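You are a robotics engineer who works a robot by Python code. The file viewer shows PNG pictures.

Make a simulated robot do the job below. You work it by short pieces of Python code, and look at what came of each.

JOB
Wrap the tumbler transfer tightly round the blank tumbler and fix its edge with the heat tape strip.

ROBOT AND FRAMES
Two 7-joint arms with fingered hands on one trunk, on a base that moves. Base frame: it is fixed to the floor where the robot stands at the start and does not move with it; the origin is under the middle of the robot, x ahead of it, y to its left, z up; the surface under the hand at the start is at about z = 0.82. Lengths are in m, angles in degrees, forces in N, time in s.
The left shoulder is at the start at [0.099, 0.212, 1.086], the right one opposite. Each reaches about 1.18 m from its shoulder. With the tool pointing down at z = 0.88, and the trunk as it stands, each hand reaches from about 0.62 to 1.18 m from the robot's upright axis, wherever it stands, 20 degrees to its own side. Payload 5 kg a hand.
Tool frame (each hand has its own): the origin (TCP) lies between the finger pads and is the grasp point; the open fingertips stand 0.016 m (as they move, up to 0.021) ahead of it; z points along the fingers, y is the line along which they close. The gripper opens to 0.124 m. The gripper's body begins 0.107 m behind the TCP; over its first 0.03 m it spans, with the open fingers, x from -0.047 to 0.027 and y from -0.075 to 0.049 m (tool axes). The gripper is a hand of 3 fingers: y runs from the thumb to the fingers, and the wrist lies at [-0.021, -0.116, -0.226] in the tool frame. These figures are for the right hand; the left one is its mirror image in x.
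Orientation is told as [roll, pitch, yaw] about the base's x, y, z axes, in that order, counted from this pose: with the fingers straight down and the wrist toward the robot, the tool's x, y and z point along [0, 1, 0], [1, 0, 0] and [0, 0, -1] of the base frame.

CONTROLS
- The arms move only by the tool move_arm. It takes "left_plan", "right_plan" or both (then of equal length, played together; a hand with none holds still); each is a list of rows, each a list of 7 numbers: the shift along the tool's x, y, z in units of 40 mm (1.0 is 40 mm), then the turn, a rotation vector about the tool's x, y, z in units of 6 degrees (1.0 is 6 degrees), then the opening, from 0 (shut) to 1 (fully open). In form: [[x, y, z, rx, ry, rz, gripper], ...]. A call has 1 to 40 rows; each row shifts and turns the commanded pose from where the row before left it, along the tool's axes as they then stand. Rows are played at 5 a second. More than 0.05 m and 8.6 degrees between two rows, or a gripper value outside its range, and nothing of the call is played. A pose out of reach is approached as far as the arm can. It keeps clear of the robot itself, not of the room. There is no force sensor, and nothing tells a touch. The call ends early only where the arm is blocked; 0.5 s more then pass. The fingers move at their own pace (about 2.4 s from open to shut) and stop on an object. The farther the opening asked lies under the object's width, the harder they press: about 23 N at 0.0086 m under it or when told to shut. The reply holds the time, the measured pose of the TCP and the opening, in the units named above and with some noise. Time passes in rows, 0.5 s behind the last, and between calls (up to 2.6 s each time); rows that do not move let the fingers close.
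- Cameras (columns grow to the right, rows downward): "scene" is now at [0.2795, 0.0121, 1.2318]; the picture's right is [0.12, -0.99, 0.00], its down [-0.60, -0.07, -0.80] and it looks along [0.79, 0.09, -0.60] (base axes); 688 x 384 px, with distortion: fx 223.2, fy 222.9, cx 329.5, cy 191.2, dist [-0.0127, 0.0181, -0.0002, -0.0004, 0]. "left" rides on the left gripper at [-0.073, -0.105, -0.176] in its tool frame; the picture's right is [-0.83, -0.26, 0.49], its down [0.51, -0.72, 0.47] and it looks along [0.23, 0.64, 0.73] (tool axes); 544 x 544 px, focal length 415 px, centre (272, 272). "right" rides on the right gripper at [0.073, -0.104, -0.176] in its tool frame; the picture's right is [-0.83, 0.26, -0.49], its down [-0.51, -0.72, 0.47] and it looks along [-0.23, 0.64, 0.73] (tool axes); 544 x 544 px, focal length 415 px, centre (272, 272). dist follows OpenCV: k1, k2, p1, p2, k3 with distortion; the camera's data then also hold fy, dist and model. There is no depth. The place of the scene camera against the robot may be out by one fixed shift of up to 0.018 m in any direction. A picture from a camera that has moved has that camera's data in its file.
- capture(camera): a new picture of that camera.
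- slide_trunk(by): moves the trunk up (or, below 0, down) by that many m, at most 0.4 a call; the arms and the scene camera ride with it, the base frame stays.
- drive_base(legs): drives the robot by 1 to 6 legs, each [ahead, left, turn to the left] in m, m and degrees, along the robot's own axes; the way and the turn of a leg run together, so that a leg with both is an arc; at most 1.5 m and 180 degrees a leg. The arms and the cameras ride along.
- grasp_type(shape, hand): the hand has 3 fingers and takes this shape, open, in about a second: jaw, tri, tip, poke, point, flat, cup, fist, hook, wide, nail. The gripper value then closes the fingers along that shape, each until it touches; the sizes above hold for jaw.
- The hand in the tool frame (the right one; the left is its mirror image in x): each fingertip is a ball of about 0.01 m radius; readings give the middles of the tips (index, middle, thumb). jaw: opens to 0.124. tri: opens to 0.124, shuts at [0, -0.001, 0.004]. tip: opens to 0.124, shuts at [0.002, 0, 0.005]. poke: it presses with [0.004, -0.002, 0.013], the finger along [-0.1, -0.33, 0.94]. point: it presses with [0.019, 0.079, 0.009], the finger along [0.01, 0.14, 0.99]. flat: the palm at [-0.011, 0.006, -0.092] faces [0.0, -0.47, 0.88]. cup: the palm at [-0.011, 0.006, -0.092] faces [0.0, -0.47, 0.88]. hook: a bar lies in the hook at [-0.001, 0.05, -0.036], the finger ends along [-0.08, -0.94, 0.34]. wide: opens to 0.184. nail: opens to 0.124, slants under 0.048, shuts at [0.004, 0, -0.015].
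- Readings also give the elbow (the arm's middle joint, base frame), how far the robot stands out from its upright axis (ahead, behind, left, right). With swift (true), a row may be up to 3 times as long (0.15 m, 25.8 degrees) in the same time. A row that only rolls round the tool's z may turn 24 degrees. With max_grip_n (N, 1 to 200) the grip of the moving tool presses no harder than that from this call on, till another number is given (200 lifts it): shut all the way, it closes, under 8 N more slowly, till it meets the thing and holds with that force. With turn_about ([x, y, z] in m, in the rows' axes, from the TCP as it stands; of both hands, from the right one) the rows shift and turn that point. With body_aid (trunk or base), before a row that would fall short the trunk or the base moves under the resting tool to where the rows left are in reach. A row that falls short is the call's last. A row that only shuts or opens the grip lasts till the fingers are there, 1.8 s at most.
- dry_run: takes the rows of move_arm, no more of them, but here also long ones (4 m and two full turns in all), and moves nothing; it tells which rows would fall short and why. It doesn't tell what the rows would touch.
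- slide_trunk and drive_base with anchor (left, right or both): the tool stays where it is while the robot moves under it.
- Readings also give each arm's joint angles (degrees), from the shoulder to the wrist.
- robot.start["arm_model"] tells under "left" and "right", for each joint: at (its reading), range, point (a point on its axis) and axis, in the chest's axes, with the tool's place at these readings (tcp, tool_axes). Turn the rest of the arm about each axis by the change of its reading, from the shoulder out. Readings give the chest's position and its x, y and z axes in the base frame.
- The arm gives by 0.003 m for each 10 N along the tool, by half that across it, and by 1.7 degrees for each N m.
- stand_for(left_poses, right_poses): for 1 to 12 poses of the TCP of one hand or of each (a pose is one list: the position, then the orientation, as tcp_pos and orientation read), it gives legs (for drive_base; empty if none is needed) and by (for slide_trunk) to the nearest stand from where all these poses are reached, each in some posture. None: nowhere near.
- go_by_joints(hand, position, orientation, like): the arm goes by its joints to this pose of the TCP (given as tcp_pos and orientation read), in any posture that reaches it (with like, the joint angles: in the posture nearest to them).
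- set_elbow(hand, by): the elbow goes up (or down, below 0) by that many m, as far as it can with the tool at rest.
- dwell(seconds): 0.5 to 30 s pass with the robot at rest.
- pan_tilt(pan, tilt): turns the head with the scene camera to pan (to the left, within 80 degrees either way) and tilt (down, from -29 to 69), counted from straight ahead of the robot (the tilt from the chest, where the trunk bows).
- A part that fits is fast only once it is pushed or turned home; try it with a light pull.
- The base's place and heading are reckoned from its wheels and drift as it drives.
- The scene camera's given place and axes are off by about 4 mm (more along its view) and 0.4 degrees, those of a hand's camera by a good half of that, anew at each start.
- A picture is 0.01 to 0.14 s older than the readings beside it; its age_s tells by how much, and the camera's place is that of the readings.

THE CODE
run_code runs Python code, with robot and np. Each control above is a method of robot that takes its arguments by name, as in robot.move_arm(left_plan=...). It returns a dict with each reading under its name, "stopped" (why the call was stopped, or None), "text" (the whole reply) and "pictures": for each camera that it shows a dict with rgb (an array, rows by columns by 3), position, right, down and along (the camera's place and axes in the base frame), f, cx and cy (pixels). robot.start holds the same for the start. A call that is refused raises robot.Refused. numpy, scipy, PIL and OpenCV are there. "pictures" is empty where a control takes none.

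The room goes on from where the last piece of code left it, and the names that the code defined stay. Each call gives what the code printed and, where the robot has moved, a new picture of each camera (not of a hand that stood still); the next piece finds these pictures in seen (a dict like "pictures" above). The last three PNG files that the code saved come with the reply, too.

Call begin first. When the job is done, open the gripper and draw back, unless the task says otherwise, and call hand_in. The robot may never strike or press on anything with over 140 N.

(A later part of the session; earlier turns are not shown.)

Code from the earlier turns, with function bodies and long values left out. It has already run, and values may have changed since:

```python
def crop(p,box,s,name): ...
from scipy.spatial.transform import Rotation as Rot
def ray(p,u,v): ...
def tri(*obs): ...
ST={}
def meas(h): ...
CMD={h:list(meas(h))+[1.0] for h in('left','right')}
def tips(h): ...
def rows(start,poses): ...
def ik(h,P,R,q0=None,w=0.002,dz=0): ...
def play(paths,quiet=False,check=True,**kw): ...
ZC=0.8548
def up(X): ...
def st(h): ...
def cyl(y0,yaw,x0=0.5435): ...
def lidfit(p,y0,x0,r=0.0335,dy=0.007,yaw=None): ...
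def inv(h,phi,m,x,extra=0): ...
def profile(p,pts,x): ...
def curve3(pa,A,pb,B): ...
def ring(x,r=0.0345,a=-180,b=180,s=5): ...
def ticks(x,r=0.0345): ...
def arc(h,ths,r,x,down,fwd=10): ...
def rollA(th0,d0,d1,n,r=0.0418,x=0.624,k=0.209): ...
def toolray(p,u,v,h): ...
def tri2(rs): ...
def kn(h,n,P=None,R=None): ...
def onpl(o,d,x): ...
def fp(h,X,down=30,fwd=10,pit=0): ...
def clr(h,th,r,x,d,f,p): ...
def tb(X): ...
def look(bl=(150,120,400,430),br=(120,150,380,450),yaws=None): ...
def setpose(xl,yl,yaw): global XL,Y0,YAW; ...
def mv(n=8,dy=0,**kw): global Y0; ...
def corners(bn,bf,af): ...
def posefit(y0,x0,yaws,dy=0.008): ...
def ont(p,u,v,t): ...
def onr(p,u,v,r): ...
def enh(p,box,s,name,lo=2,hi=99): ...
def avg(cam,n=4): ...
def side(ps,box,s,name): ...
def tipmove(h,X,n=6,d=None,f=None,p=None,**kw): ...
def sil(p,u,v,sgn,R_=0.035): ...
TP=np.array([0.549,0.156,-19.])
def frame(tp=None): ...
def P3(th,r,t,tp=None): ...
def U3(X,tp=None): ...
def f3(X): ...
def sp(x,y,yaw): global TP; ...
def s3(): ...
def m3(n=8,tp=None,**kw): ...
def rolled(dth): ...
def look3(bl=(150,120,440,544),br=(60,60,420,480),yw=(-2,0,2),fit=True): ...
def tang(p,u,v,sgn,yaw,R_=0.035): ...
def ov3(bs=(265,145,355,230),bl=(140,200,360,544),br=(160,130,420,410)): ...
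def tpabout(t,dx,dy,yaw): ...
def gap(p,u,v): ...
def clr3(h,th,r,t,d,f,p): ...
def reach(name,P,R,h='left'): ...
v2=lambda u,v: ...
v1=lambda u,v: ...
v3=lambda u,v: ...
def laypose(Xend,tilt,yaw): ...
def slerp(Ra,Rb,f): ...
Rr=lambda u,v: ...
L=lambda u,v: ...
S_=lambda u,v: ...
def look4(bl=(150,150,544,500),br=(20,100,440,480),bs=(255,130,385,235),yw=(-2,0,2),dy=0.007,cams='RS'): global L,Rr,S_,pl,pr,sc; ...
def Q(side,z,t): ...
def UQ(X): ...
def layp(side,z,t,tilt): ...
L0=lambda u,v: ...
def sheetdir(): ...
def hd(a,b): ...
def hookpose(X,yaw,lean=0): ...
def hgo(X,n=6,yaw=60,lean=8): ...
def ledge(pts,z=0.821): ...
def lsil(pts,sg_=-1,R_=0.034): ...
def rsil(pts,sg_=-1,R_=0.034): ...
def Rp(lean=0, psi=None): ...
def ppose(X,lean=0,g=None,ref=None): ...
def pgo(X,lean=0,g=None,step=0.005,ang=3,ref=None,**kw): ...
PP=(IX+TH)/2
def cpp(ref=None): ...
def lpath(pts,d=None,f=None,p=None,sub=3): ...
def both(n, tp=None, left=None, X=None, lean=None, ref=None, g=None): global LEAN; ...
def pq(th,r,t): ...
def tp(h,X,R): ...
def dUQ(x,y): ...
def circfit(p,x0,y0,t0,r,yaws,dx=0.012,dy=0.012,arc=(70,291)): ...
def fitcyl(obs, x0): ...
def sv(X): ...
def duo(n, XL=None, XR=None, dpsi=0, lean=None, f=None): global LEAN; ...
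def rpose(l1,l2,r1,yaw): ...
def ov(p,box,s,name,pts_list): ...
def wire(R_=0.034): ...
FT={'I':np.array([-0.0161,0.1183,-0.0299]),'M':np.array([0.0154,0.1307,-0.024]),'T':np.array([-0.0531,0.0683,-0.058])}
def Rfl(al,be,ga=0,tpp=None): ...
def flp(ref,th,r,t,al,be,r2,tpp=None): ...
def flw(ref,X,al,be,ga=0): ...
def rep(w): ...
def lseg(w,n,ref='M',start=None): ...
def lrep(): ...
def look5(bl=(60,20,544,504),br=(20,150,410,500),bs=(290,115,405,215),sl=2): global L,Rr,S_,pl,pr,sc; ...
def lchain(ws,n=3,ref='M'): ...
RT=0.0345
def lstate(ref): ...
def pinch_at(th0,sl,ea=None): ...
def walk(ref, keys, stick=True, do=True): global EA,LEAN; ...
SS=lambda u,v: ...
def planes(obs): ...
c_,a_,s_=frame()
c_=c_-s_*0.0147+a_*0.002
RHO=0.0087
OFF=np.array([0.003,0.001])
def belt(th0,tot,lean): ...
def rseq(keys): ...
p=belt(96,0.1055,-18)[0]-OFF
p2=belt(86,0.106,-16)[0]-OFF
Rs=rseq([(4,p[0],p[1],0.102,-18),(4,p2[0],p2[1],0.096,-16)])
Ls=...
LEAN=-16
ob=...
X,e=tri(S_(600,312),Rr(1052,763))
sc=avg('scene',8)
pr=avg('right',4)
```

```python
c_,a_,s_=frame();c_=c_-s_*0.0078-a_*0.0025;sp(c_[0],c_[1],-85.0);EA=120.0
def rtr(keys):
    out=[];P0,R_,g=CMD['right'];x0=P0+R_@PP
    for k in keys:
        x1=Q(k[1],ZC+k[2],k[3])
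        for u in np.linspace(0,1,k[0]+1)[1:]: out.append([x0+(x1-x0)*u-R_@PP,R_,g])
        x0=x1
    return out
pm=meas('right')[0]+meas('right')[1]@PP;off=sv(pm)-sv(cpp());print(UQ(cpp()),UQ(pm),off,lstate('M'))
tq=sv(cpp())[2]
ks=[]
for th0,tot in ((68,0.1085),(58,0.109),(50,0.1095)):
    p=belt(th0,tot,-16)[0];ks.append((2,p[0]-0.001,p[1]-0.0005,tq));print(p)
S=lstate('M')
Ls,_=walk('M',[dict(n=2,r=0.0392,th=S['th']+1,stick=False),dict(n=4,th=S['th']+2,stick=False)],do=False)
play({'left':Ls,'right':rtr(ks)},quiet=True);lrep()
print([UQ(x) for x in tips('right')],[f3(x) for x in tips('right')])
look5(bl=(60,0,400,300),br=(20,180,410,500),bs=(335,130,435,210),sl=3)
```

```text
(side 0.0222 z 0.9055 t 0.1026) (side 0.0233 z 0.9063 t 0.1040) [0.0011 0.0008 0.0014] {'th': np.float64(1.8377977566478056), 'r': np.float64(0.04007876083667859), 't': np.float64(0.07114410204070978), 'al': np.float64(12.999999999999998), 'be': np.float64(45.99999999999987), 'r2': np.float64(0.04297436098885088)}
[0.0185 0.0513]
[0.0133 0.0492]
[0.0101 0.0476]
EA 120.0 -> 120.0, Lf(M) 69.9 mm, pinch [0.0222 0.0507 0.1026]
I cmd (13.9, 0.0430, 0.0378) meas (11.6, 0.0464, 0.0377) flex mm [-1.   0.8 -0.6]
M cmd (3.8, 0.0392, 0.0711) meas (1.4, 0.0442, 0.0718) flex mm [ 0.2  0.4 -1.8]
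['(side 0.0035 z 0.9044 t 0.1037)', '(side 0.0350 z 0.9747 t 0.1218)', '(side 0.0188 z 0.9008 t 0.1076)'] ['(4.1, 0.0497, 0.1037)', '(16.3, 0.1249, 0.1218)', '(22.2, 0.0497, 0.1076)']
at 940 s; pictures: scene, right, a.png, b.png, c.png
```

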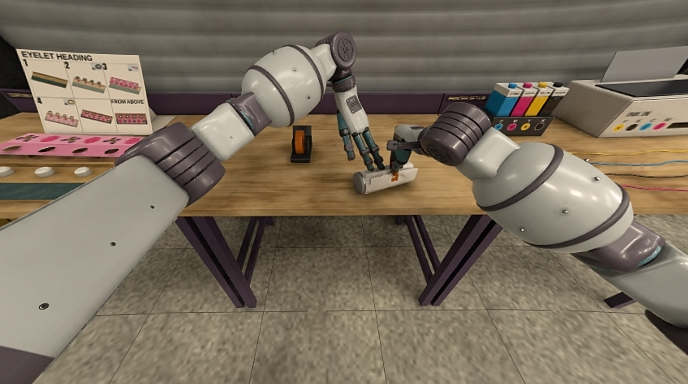

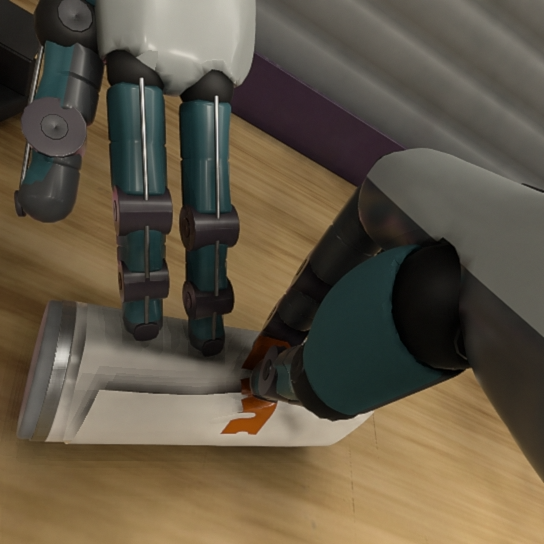

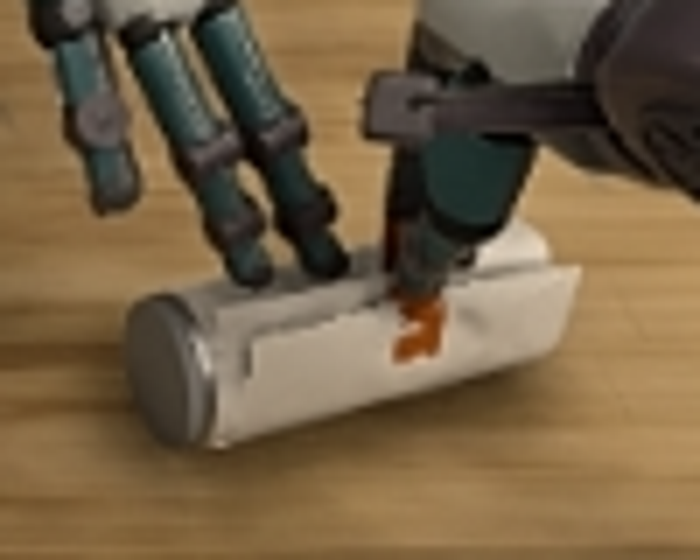

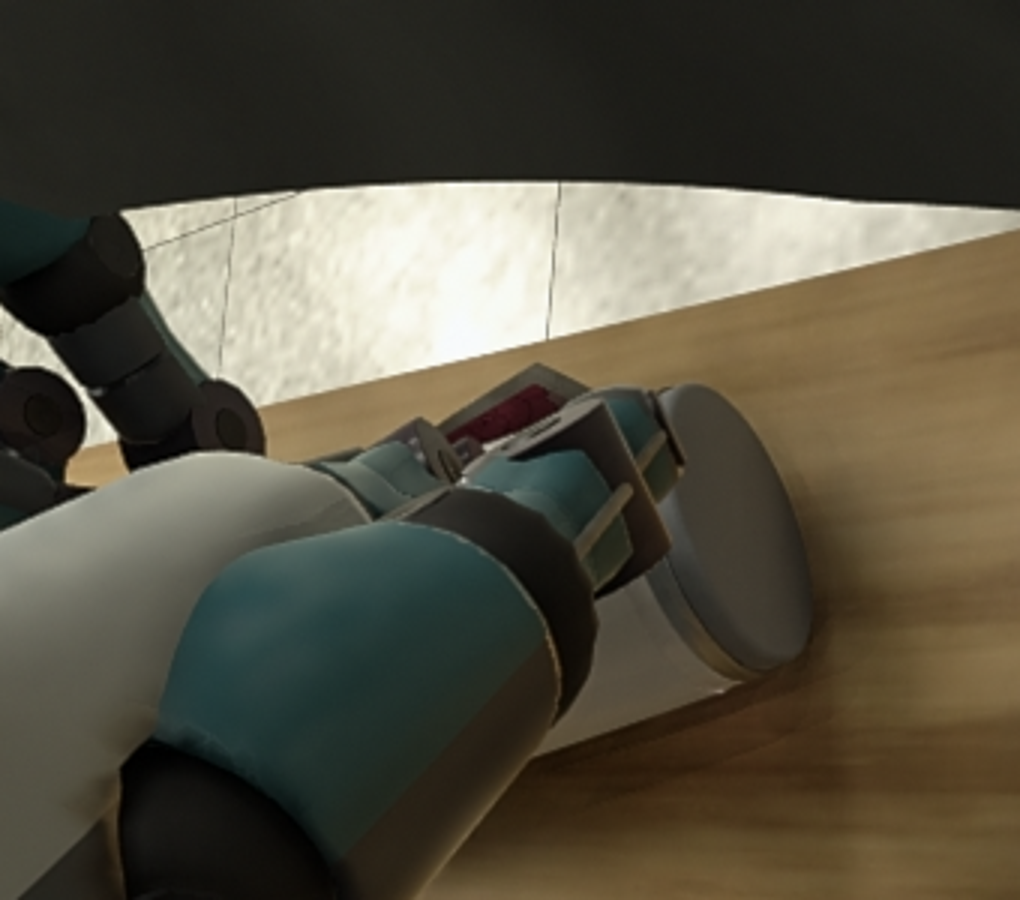

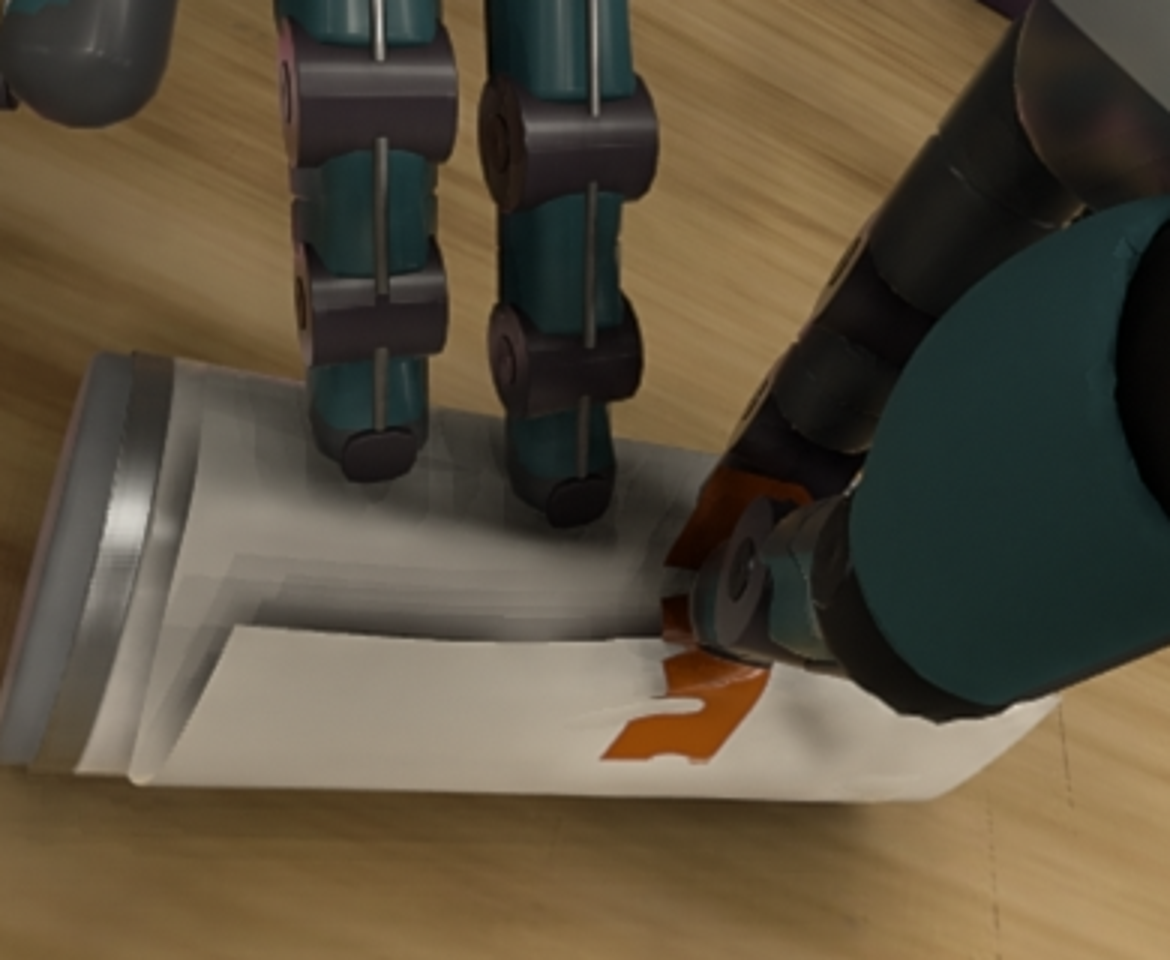

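```python
print(TP)
ob=[(Rr(176,360),-1,.034),(Rr(77,773),1,.034),(Rr(470,413),-1,.0348),(Rr(715,455),-1,.0348),(Rr(170,786),1,.0348),(Rr(550,795),1,.0348),(Rr(920,801),1,.0348),(L(535,757),-1,.0348),(L(715,692),-1,.0348),(S_(205,283),-1,.0348),(S_(515,220),-1,.0348),(S_(240,443),1,.0348),(S_(540,361),1,.0348)]
print(planes(ob));print(planes(ob[:9]))
for yw in (-73,):
    p1=tang(*Rr(176,360),-1,yw,0.034);p3=tang(*Rr(77,773),1,yw,0.034);print(p1,p3)
    q1=tang(*Rr(470,413),-1,yw,0.0345);q2=tang(*Rr(715,455),-1,yw,0.0345);print('A left',q1,q2,hd(q1,q2))
    q1=tang(*Rr(170,786),1,yw,0.0345);q2=tang(*Rr(920,801),1,yw,0.0345);print('B right',q1,q2,hd(q1,q2))
    q1=tang(*L(715,692),-1,yw,0.0345);q2=tang(*L(535,757),-1,yw,0.0345);print('L left',q1,q2,hd(q1,q2))
sc=avg('scene',8);crop(sc,(348,152,426,200),14,'a.png');pr=avg('right',4);crop(pr,(200,320,300,450),8,'b.png')
```

```text
[  0.6792   0.0033 -85.    ]
(array([ 17.4,  -6.3, -23.3,  -4.6]), array([ 1.3,  0.6,  0.3,  0.5,  1.4,  1. , -0.1, -0.3,  1.2,  0.9, -1.9,  0.8, -2. ]))
(array([ 16.9,  -7.4, -22. ,  -2.3]), array([ 1.6,  0.6,  0.3,  0.2,  1.3,  0.9, -0.2,  0.1,  0.7]))
[ 0.6615 -0.0092] [ 0.6621 -0.0104]
A left [ 0.6778 -0.0594] [ 0.6957 -0.1107] -70.8
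B right [ 0.6655 -0.024 ] [ 0.717  -0.1711] -70.7
L left [ 0.6717 -0.0159] [ 0.6876 -0.0688] -73.3
at 944 s; pictures: a.png, b.png
```

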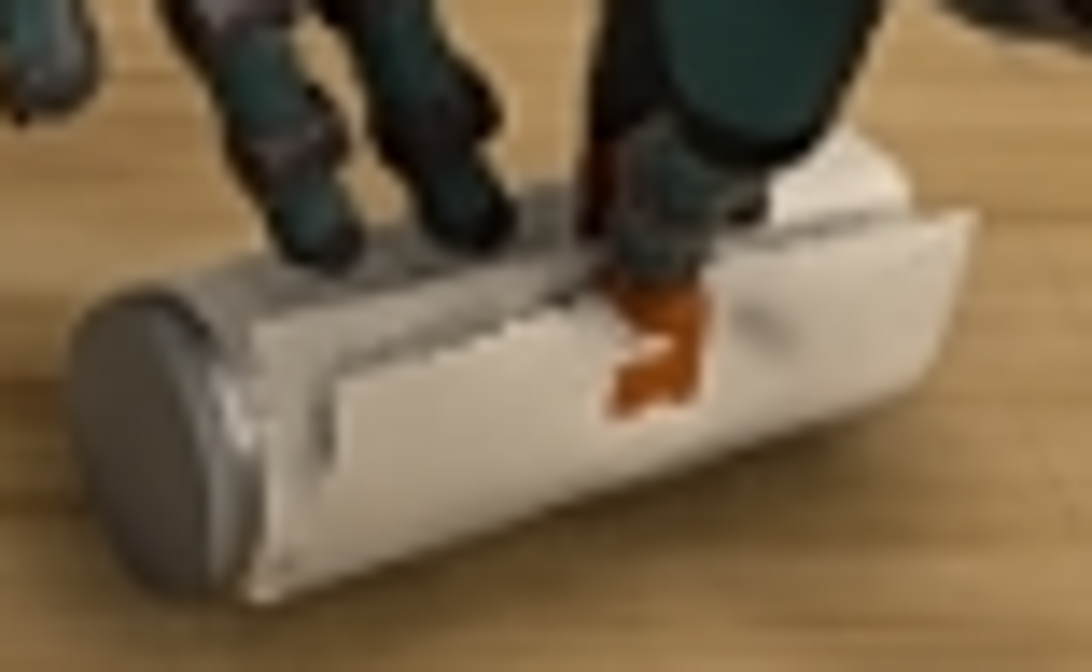

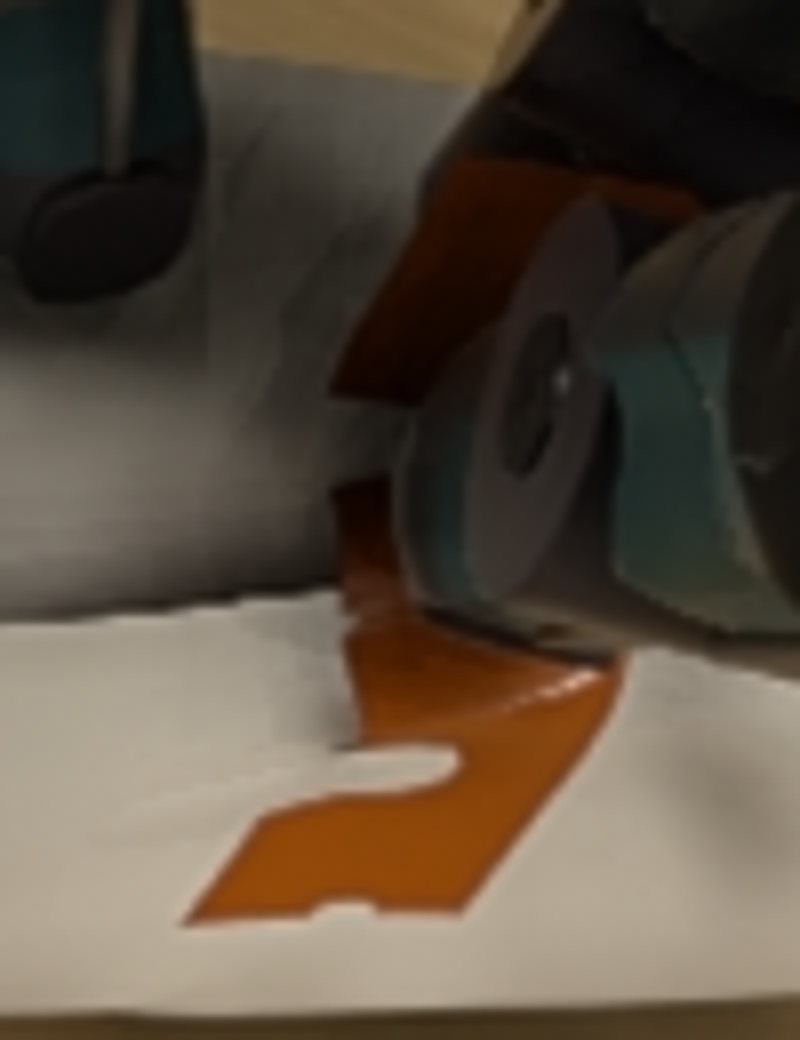

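```python
a_=np.array([np.cos(np.radians(-71)),np.sin(np.radians(-71))]);c=np.array([0.6635,-0.009])-0.012*a_;sp(c[0],c[1],-71.0)
print(lstate('M'),UQ(cpp()),[f3(x) for x in tips('right')])
P,R,_=CMD['left']
play({'left':[[P+[0,0,0.003*(i+1)],R,1.0] for i in range(6)]},quiet=True)
look5(bl=(60,0,400,300),br=(0,180,410,500),bs=(335,130,435,210),sl=3)
```

```text
{'th': np.float64(1.3903232280903903), 'r': np.float64(0.03912361311620671), 't': np.float64(0.07391306067151183), 'al': np.float64(-1.0000000000000107), 'be': np.float64(45.99999999999987), 'r2': np.float64(0.0417154412562135)} (side 0.0149 z 0.9019 t 0.1029) ['(11.1, 0.0505, 0.1053)', '(20.4, 0.1279, 0.1152)', '(29.0, 0.0525, 0.1054)']
at 948 s; pictures: scene, left, a.png, b.png, c.png
```

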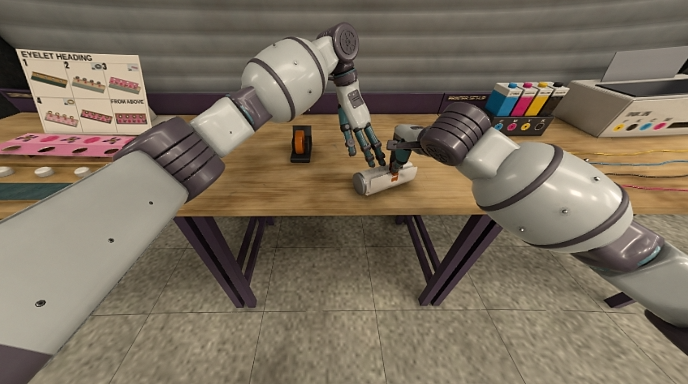

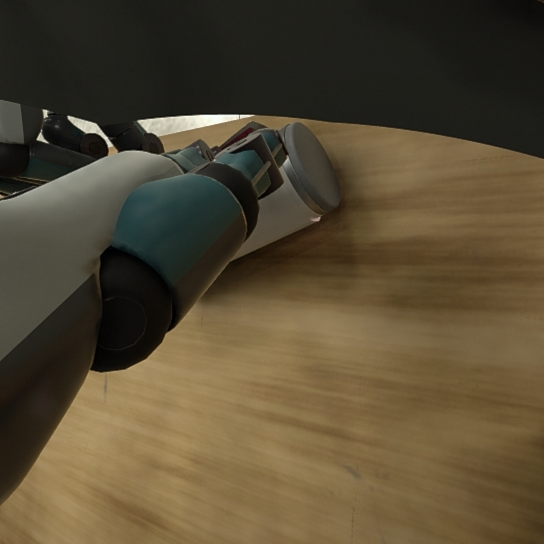

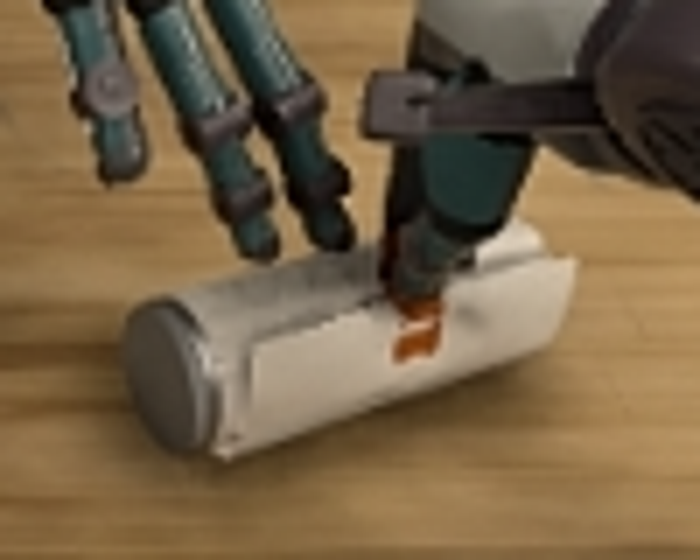

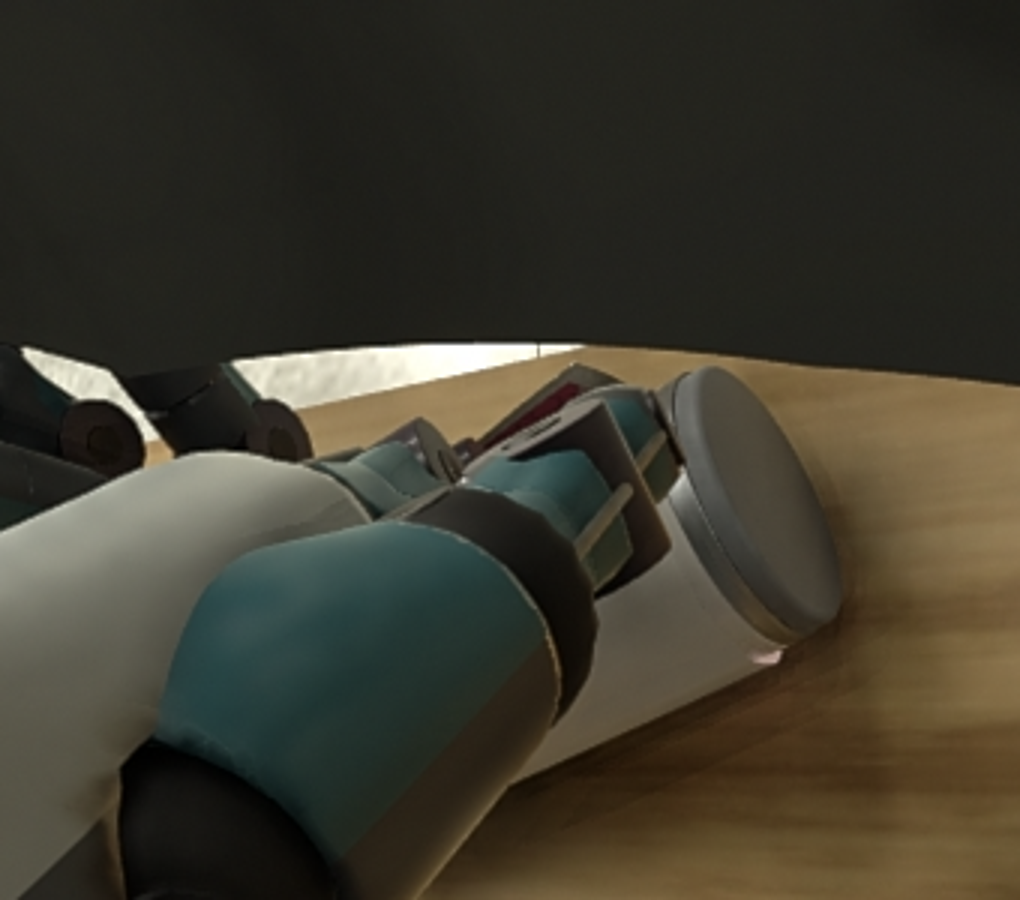

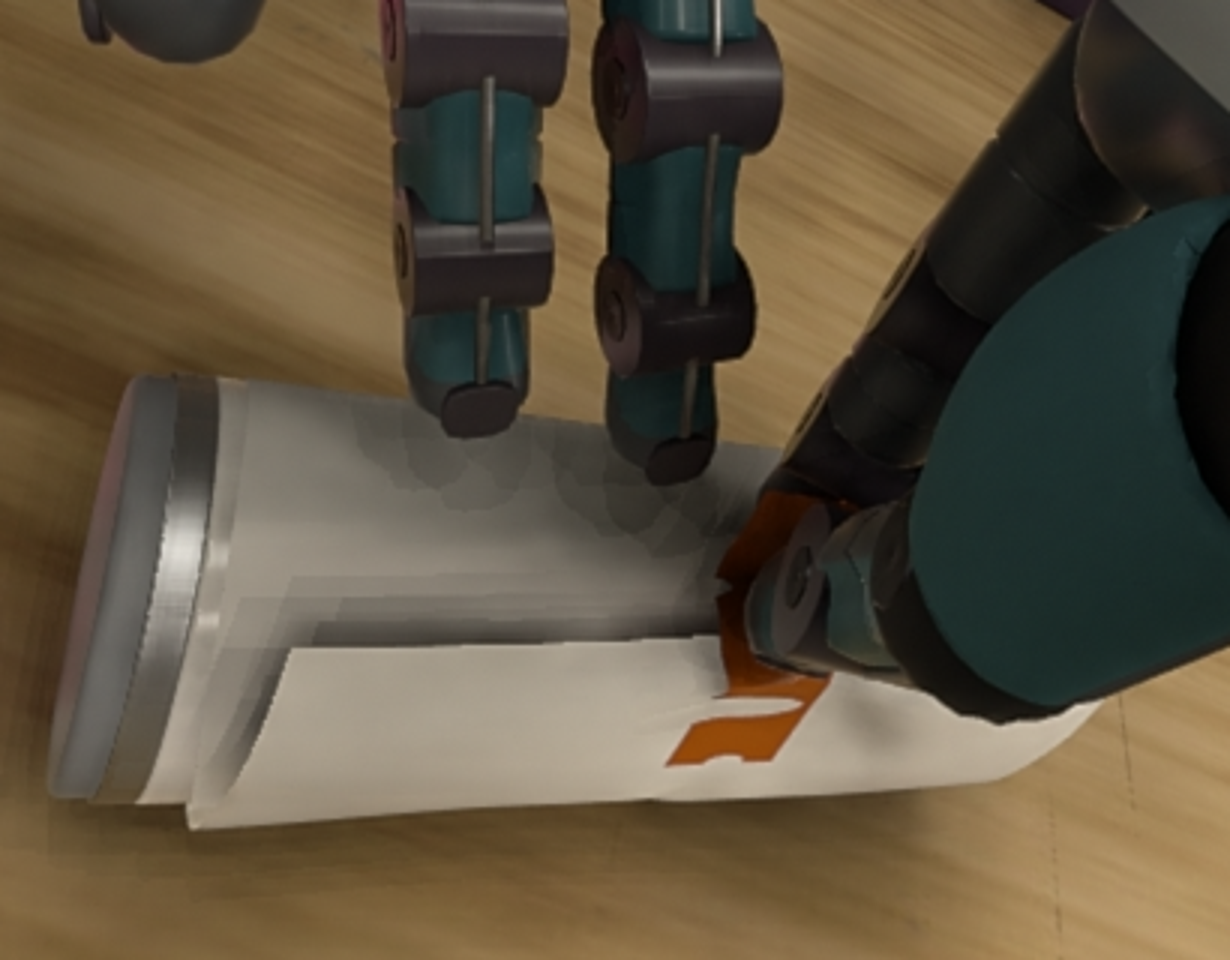

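```python
CAMP={'left':np.array([-0.073,-0.105,-0.176]),'right':np.array([0.073,-0.104,-0.176])}
CAMA={'left':np.array([[-0.83,-0.26,0.49],[0.51,-0.72,0.47],[0.23,0.64,0.73]]),'right':np.array([[-0.83,0.26,-0.49],[-0.51,-0.72,0.47],[-0.23,0.64,0.73]])}
def campose(h,C,T,uv,roll):
    A=CAMA[h];dt=A[2]+A[0]*(uv[0]-272)/415+A[1]*(uv[1]-272)/415;dt/=np.linalg.norm(dt);dw=(T-C)/np.linalg.norm(T-C)
    R0_=CMD[h][1];v=R0_@dt;ax=np.cross(v,dw);R=Rot.from_rotvec(ax/np.linalg.norm(ax)*np.arccos(np.clip(v@dw,-1,1))).as_matrix()@R0_
    R=Rot.from_rotvec(dw*np.radians(roll)).as_matrix()@R;return [C-R@CAMP[h],R,CMD[h][2]]
def campix(h,w,X):
    d=CAMA[h]@(w[1].T@(X-w[0])-CAMP[h]);return (272+415*d[:2]/d[2]).round()
for C in (Q(-0.17,ZC+0.28,-0.03),Q(-0.12,ZC+0.30,-0.02)):
  for roll in (-60,-30,0,30):
    w=campose('left',C,Q(-0.02,ZC,0.09),(350,370),roll)
    print(roll,'M',UQ(w[0]+w[1]@FT['M']),'TCP',UQ(w[0]),campix('left',w,Q(-0.035,ZC,0)),campix('left',w,Q(-0.035,ZC,0.18)),ik('left',w[0],w[1])[:3])
print(ST['left_joint angles'])
```

```text
-60 M (side -0.0629 z 0.9917 t 0.2035) TCP (side -0.0995 z 0.9601 t 0.0788) [444. 467.] [261. 321.] (array([ 120.,   -9.,  -50.,    9.,   99., -102.,  -66.]), np.float64(13.4), np.float64(4.6))
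-30 M (side 0.0084 z 1.0161 t 0.1714) TCP (side -0.0824 z 0.9714 t 0.0839) [475. 408.] [248. 372.] (array([ 122.,  -12.,  -52.,    9.,   98., -109.,  -93.]), np.float64(12.1), np.float64(4.1))
0 M (side 0.0612 z 1.0176 t 0.1088) TCP (side -0.0634 z 0.9794 t 0.0787) [471. 341.] [262. 425.] (array([ 126.,  -12.,  -85.,   11.,  126., -113., -121.]), np.float64(0.7), np.float64(0.3))
30 M (side 0.0814 z 0.9957 t 0.0325) TCP (side -0.0477 z 0.9818 t 0.0646) [434. 287.] [300. 466.] (array([ 119.,    0.,  -65.,   44.,  105., -113., -133.]), np.float64(0.0), np.float64(0.0))
-60 M (side -0.0475 z 0.9867 t 0.2102) TCP (side -0.0814 z 0.9667 t 0.0823) [438. 477.] [263. 315.] (array([ 118.,   -7.,  -52.,   22.,   95., -100.,  -58.]), np.float64(0.0), np.float64(0.0))
-30 M (side 0.0282 z 1.0020 t 0.1828) TCP (side -0.0631 z 0.9752 t 0.0888) [476. 419.] [247. 365.] (array([ 119.,   -9.,  -53.,   23.,   94., -107.,  -83.]), np.float64(0.0), np.float64(0.0))
0 M (side 0.0841 z 0.9986 t 0.1230) TCP (side -0.0429 z 0.9805 t 0.0850) [477. 350.] [257. 420.] (array([ 117.,   -5.,  -56.,   39.,   94., -111., -102.]), np.float64(0.0), np.float64(0.0))
30 M (side 0.1050 z 0.9776 t 0.0466) TCP (side -0.0263 z 0.9812 t 0.0718) [444. 292.] [294. 464.] (array([ 115.,    1.,  -59.,   56.,   93., -113., -122.]), np.float64(0.0), np.float64(0.0))
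[111.7, 8.6, -60.5, 58.9, 84.2, -97.9, -98.9]
at 948 s; pictures: none, as the robot has not moved
```

```python
for C in (Q(-0.13,ZC+0.22,-0.25),Q(-0.16,ZC+0.20,-0.27)):
  for roll in (-90,-60,-30,0,30):
    w=campose('left',C,Q(-0.02,ZC,0.07),(350,370),roll)
    print(roll,'M',UQ(w[0]+w[1]@FT['M']),'TCP',UQ(w[0]),'wr',(w[0]+w[1]@[0.021,-0.116,-0.226]).round(2),campix('left',w,Q(-0.035,ZC,0)),campix('left',w,Q(-0.035,ZC,0.18)),ik('left',w[0],w[1])[:3])
```

```text
-90 M (side -0.1505 z 1.0319 t 0.0402) TCP (side -0.1099 z 0.9610 t -0.0657) wr [0.79 0.33 1.06] [360. 422.] [307. 320.] (array([ 93.,  24., -39.,  66., 115., -77., -34.]), np.float64(0.0), np.float64(0.0))
-60 M (side -0.0766 z 1.0673 t 0.0391) TCP (side -0.0996 z 0.9778 t -0.0577) wr [0.8 0.3 1.1] [384. 411.] [289. 347.] (array([ 96.,  21., -38.,  65., 113., -86., -59.]), np.float64(0.0), np.float64(0.0))
-30 M (side 0.0011 z 1.0684 t 0.0132) TCP (side -0.0819 z 0.9893 t -0.0558) wr [0.78 0.28 1.14] [399. 389.] [286. 381.] (array([ 98.,  21., -39.,  70., 111., -92., -82.]), np.float64(0.0), np.float64(0.0))
0 M (side 0.0618 z 1.0350 t -0.0306) TCP (side -0.0615 z 0.9926 t -0.0606) wr [0.74 0.26 1.17] [400. 361.] [300. 413.] (array([  97.,   23.,  -39.,   79.,  107.,  -95., -104.]), np.float64(0.0), np.float64(0.0))
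30 M (side 0.0891 z 0.9761 t -0.0805) TCP (side -0.0439 z 0.9867 t -0.0707) wr [0.69 0.25 1.18] [388. 337.] [328. 434.] (array([  95.,   27.,  -41.,   89.,  101.,  -95., -128.]), np.float64(0.0), np.float64(0.0))
-90 M (side -0.1671 z 1.0289 t 0.0228) TCP (side -0.1261 z 0.9540 t -0.0802) wr [0.82 0.35 1.03] [363. 415.] [305. 326.] (array([ 93.,  22., -37.,  59., 119., -81., -39.]), np.float64(0.0), np.float64(0.0))
-60 M (side -0.0956 z 1.0684 t 0.0166) TCP (side -0.1167 z 0.9719 t -0.0736) wr [0.83 0.33 1.08] [383. 403.] [290. 354.] (array([ 96.,  20., -36.,  58., 117., -90., -64.]), np.float64(0.0), np.float64(0.0))
-30 M (side -0.0192 z 1.0725 t -0.0125) TCP (side -0.0997 z 0.9845 t -0.0731) wr [0.81 0.31 1.12] [394. 382.] [290. 386.] (array([ 97.,  20., -36.,  64., 115., -95., -87.]), np.float64(0.0), np.float64(0.0))
0 M (side 0.0418 z 1.0401 t -0.0566) TCP (side -0.0797 z 0.9887 t -0.0789) wr [0.77 0.29 1.15] [393. 358.] [306. 415.] (array([  96.,   23.,  -37.,   74.,  110.,  -98., -109.]), np.float64(0.0), np.float64(0.0))
30 M (side 0.0709 z 0.9799 t -0.1040) TCP (side -0.0621 z 0.9832 t -0.0894) wr [0.72 0.29 1.16] [380. 338.] [335. 433.] (array([  93.,   27.,  -37.,   85.,  105.,  -97., -133.]), np.float64(0.0), np.float64(0.0))
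at 948 s; pictures: none, as the robot has not moved
```

```python
w=campose('left',Q(-0.13,ZC+0.22,-0.25),Q(-0.02,ZC,0.07),(350,370),-45)
x=CMD['left'][0]+CMD['left'][1]@FT['M']
w0=[CMD['left'][0]+Q(-0.03,0.03,-0.02)-Q(0,0,0),CMD['left'][1],1.0]
ps=lchain([w0,w],[4,12])
play({'left':ps},quiet=True);print(ST['left_joint angles'])
pl=avg('left',3);crop(pl,(240,280,460,470),5,'a.png')
```

```text
[97.9, 20.3, -38.5, 66.6, 111.6, -89.0, -70.6]
at 952 s; pictures: scene, left, a.png
```

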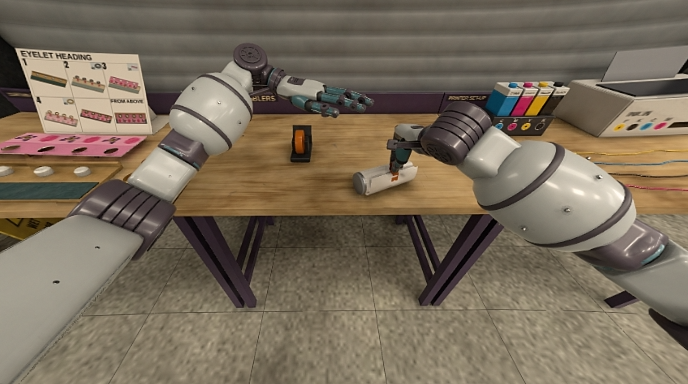

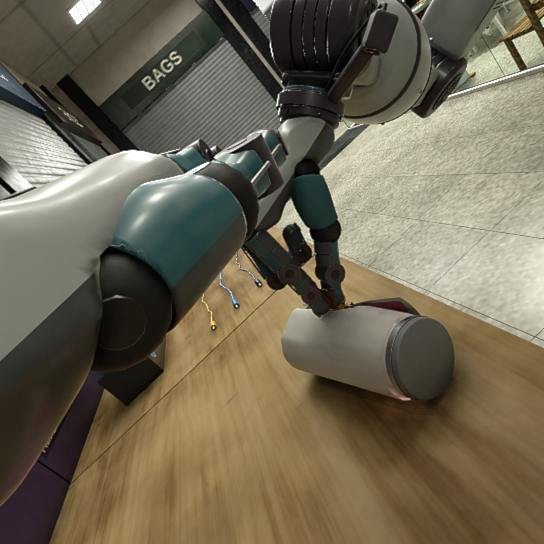

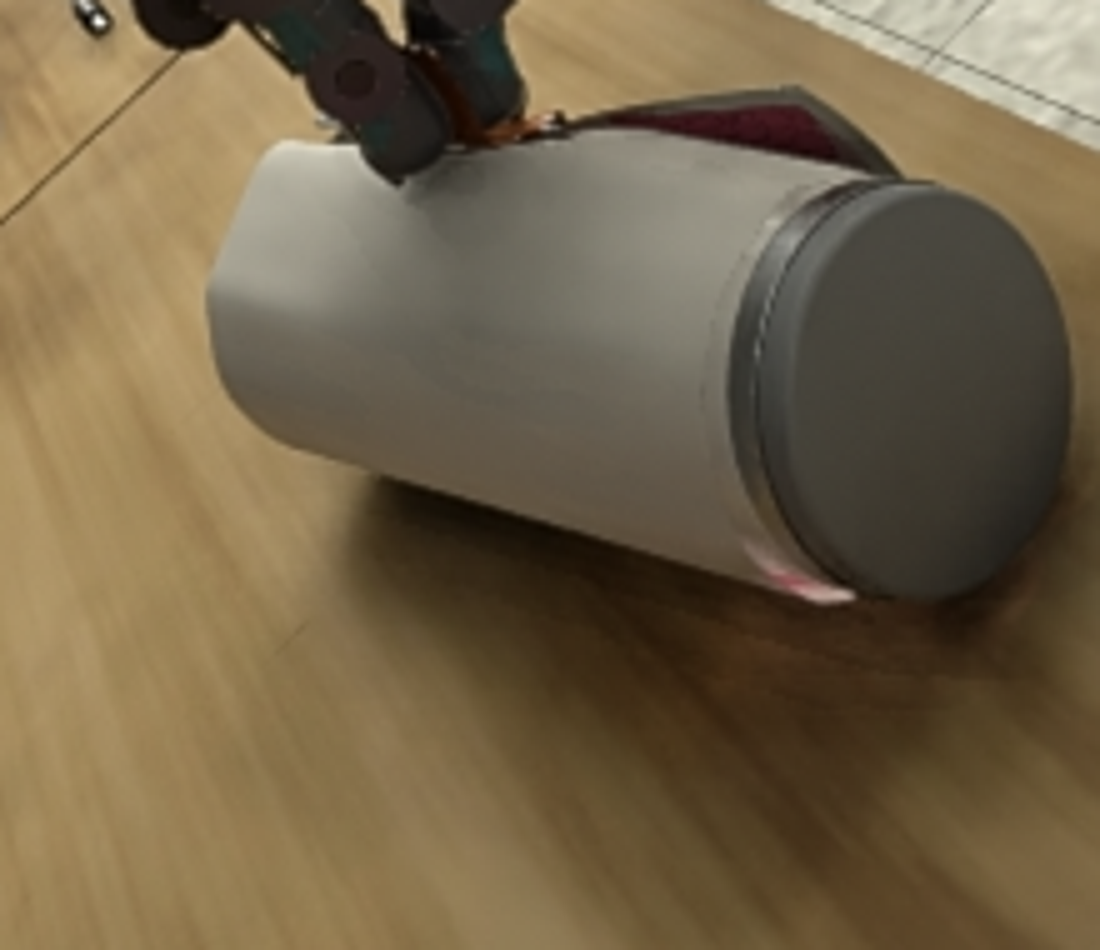

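```python
LL=lambda u,v:(pl,240+u/5,280+v/5)
ob=[(Rr(220,378),-1,.034),(Rr(140,803),1,.034),(Rr(560,420),-1,.035),(Rr(775,447),-1,.035),(Rr(650,799),1,.035),(Rr(990,780),1,.035),(LL(850,600),-1,.034),(LL(560,525),-1,.035),(LL(310,453),-1,.035),(LL(880,175),1,.034),(S_(205,285),-1,.035),(S_(510,220),-1,.035),(S_(400,405),1,.035),(S_(540,352),1,.035)]
r_=planes(ob);print(r_)
x=r_[0]/1000;c_,a_,s_=frame();A=c_+s_*x[0]+[0,0,x[1]];B=c_+a_*0.17+s_*x[2]+[0,0,x[3]];ax=(B-A)/np.linalg.norm(B-A);e1=np.cross(ax,[0,0,1]);e1/=np.linalg.norm(e1);e2=np.cross(e1,ax)
def wire2(A,ax,ts=(0,0.013,0.09,0.17),R_=0.0345):
    e1=np.cross(ax,[0,0,1]);e1/=np.linalg.norm(e1);e2=np.cross(e1,ax)
    return [([A+ax*t+R_*(np.sin(q)*e1+np.cos(q)*e2) for q in np.radians(np.arange(0,361,10))],(0,255,0)) for t in ts]
ov(pl,(240,280,460,430),5,'a.png',wire2(A,ax));ov(pr,(0,260,410,480),3,'b.png',wire2(A,ax));ov(sc,(345,150,425,200),12,'c.png',wire2(A,ax))
print(ST['right_fingertips'],UQ(cpp()),UQ(meas('right')[0]+meas('right')[1]@PP))
```

```text
(array([ 4.1, -3.3, -4.9, -6.5]), array([ 0.3,  0.9,  0.5,  1.4,  1. , -1.3,  1.6,  0.6, -1. ,  1.3,  0.7, -3.8,  2.3, -3.5]))
[[0.0038, 0.0049, 0.0048], [-0.0124, -0.0034, -0.0696], [-0.0019, -0.0112, 0.0056]] (side 0.0149 z 0.9019 t 0.1029) (side 0.0158 z 0.9027 t 0.1046)
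at 952 s; pictures: a.png, b.png, c.png
```

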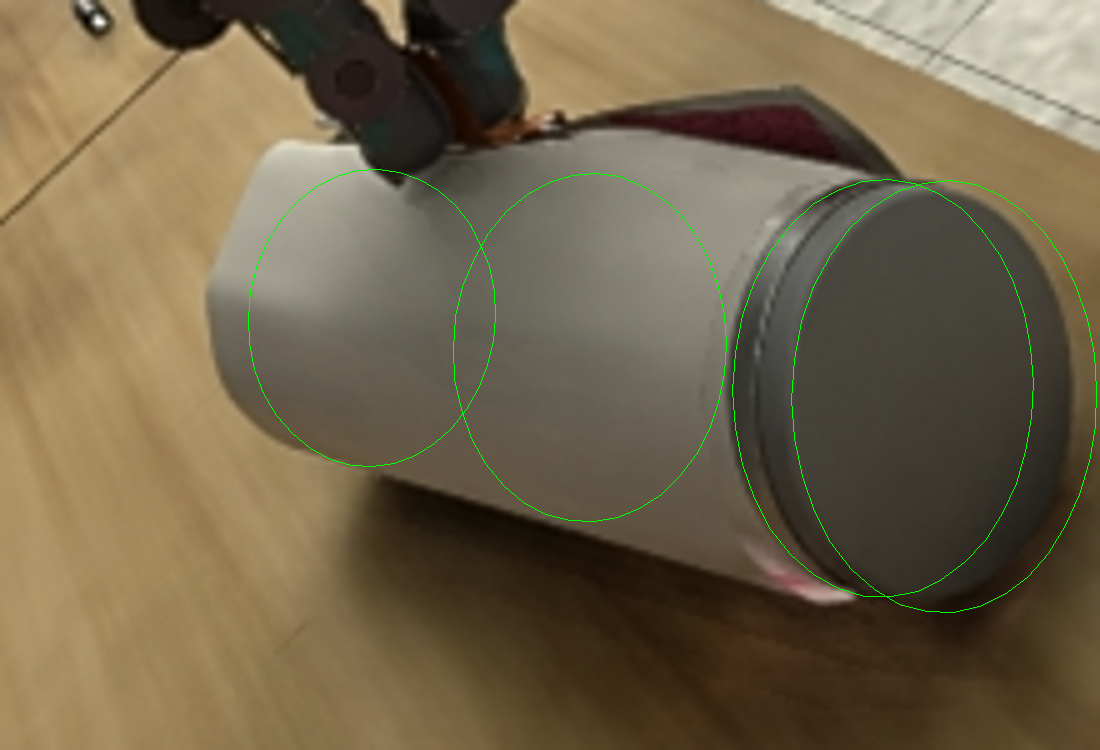

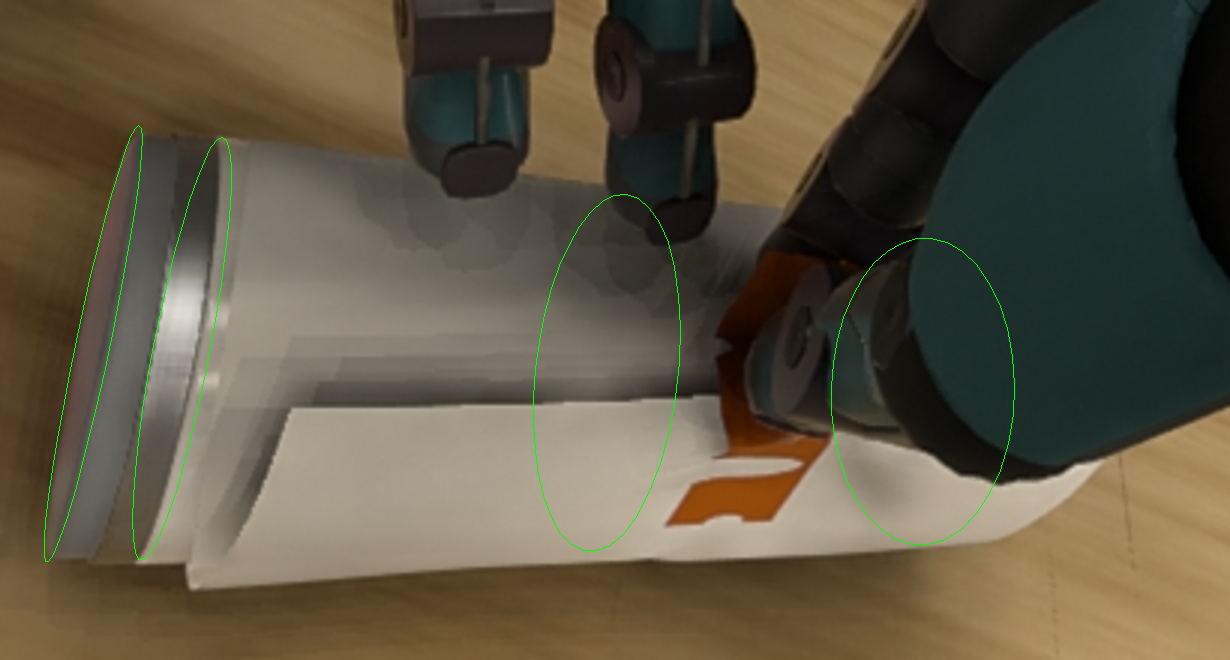

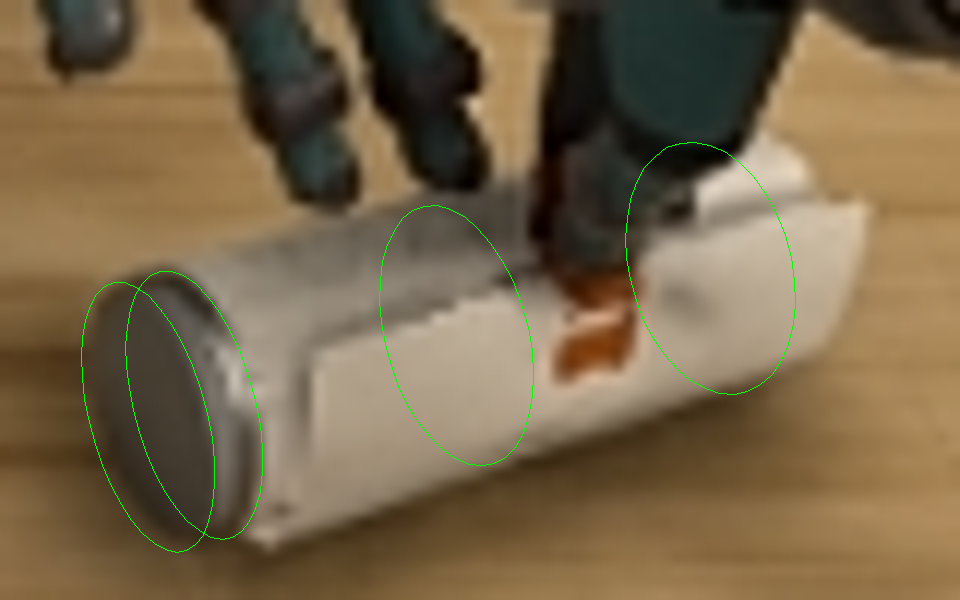

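```python
c_,a_,s_=frame();c_=c_+s_*0.0015+a_*0.002;sp(c_[0],c_[1],-68.5)
pr=avg('right',3);sc=avg('scene',6)
crop(pr,(30,370,150,470),8,'a.png');crop(sc,(350,165,390,200),24,'b.png');crop(pr,(200,330,300,450),8,'c.png')
X,e=tri(LL(795,87),Rr(292,648));print('B near corner',UQ(X),f3(X),e)
X,e=tri(S_(392,362),Rr(667,766));print('tape end near',UQ(X),f3(X),e)
X,e=tri(LL(555,120),Rr(724,695));print('tape band near',UQ(X),f3(X),e)
X,e=tri(LL(475,147),Rr(722,590));print('tack',UQ(X),f3(X),e)
print([f3(x) for x in tips('right')])
```

```text
B near corner (side 0.0352 z 0.8900 t 0.0224) (45.1, 0.0498, 0.0224) [0.0017, 0.0017]
tape end near (side 0.0412 z 0.8640 t 0.0888) (77.4, 0.0422, 0.0888) [0.0006, 0.0006]
tape band near (side 0.0349 z 0.8803 t 0.0958) (53.8, 0.0432, 0.0958) [0.0023, 0.0023]
tack (side 0.0185 z 0.8898 t 0.0957) (27.9, 0.0395, 0.0957) [0.0042, 0.0042]
['(13.1, 0.0518, 0.1026)', '(21.0, 0.1271, 0.1108)', '(31.8, 0.0530, 0.1014)']
at 952 s; pictures: a.png, b.png, c.png
```

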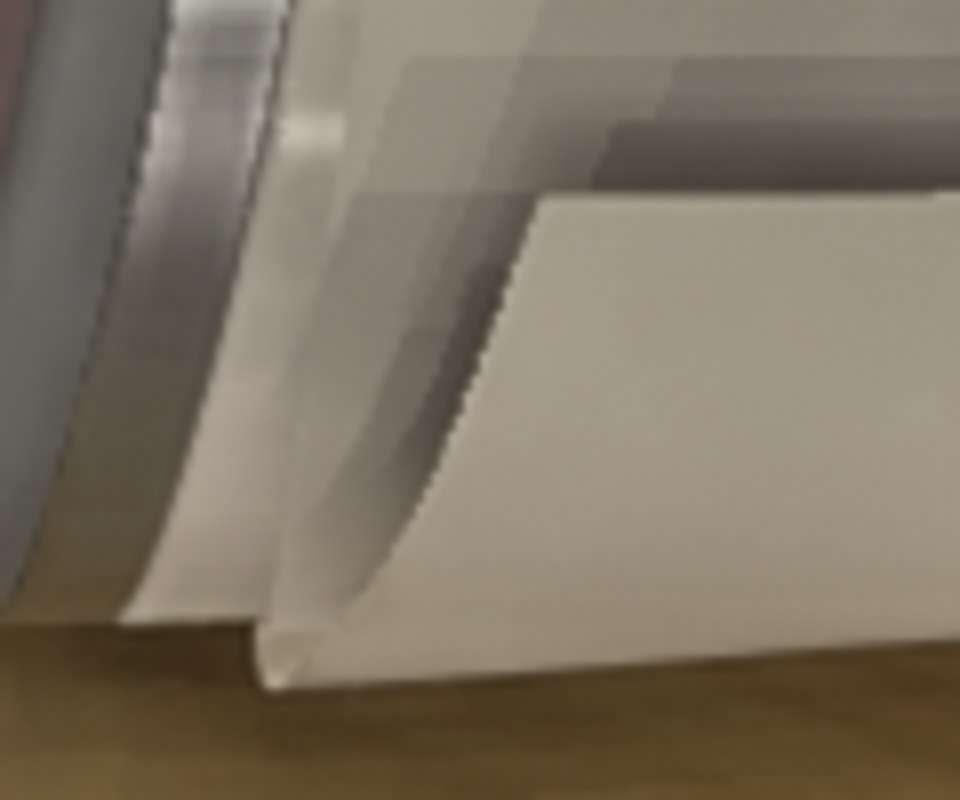

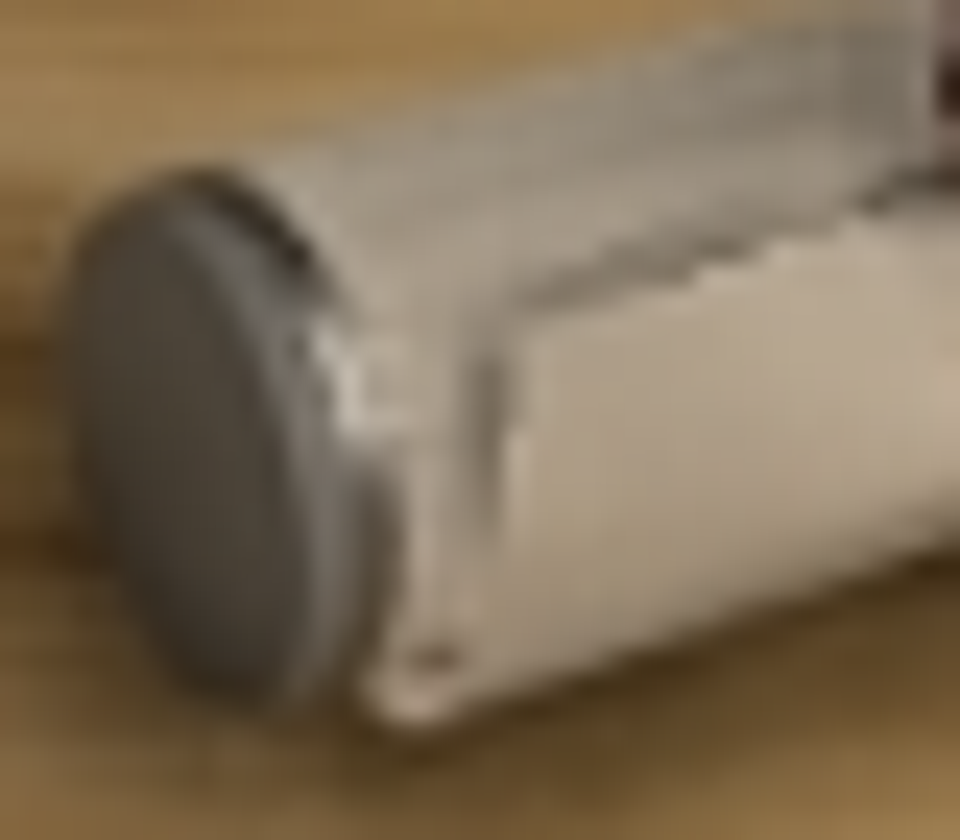

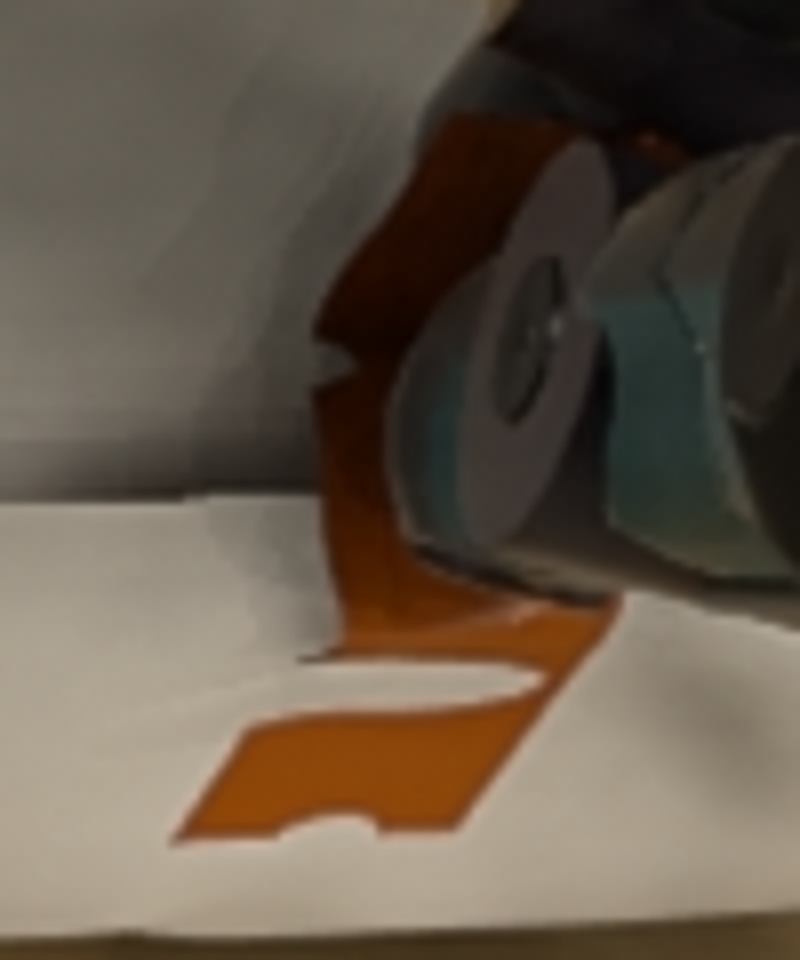

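```python
look5(bl=(60,0,400,300), br=(0,180,410,500), bs=(335,130,435,210), sl=3)
print(TP, LEAN, [f3(x) for x in tips('right')])
```

```text
[  0.6588  -0.     -68.5   ] -16 ['(13.1, 0.0518, 0.1026)', '(21.0, 0.1271, 0.1108)', '(31.8, 0.0530, 0.1014)']
at 952 s; pictures: a.png, b.png, c.png
```

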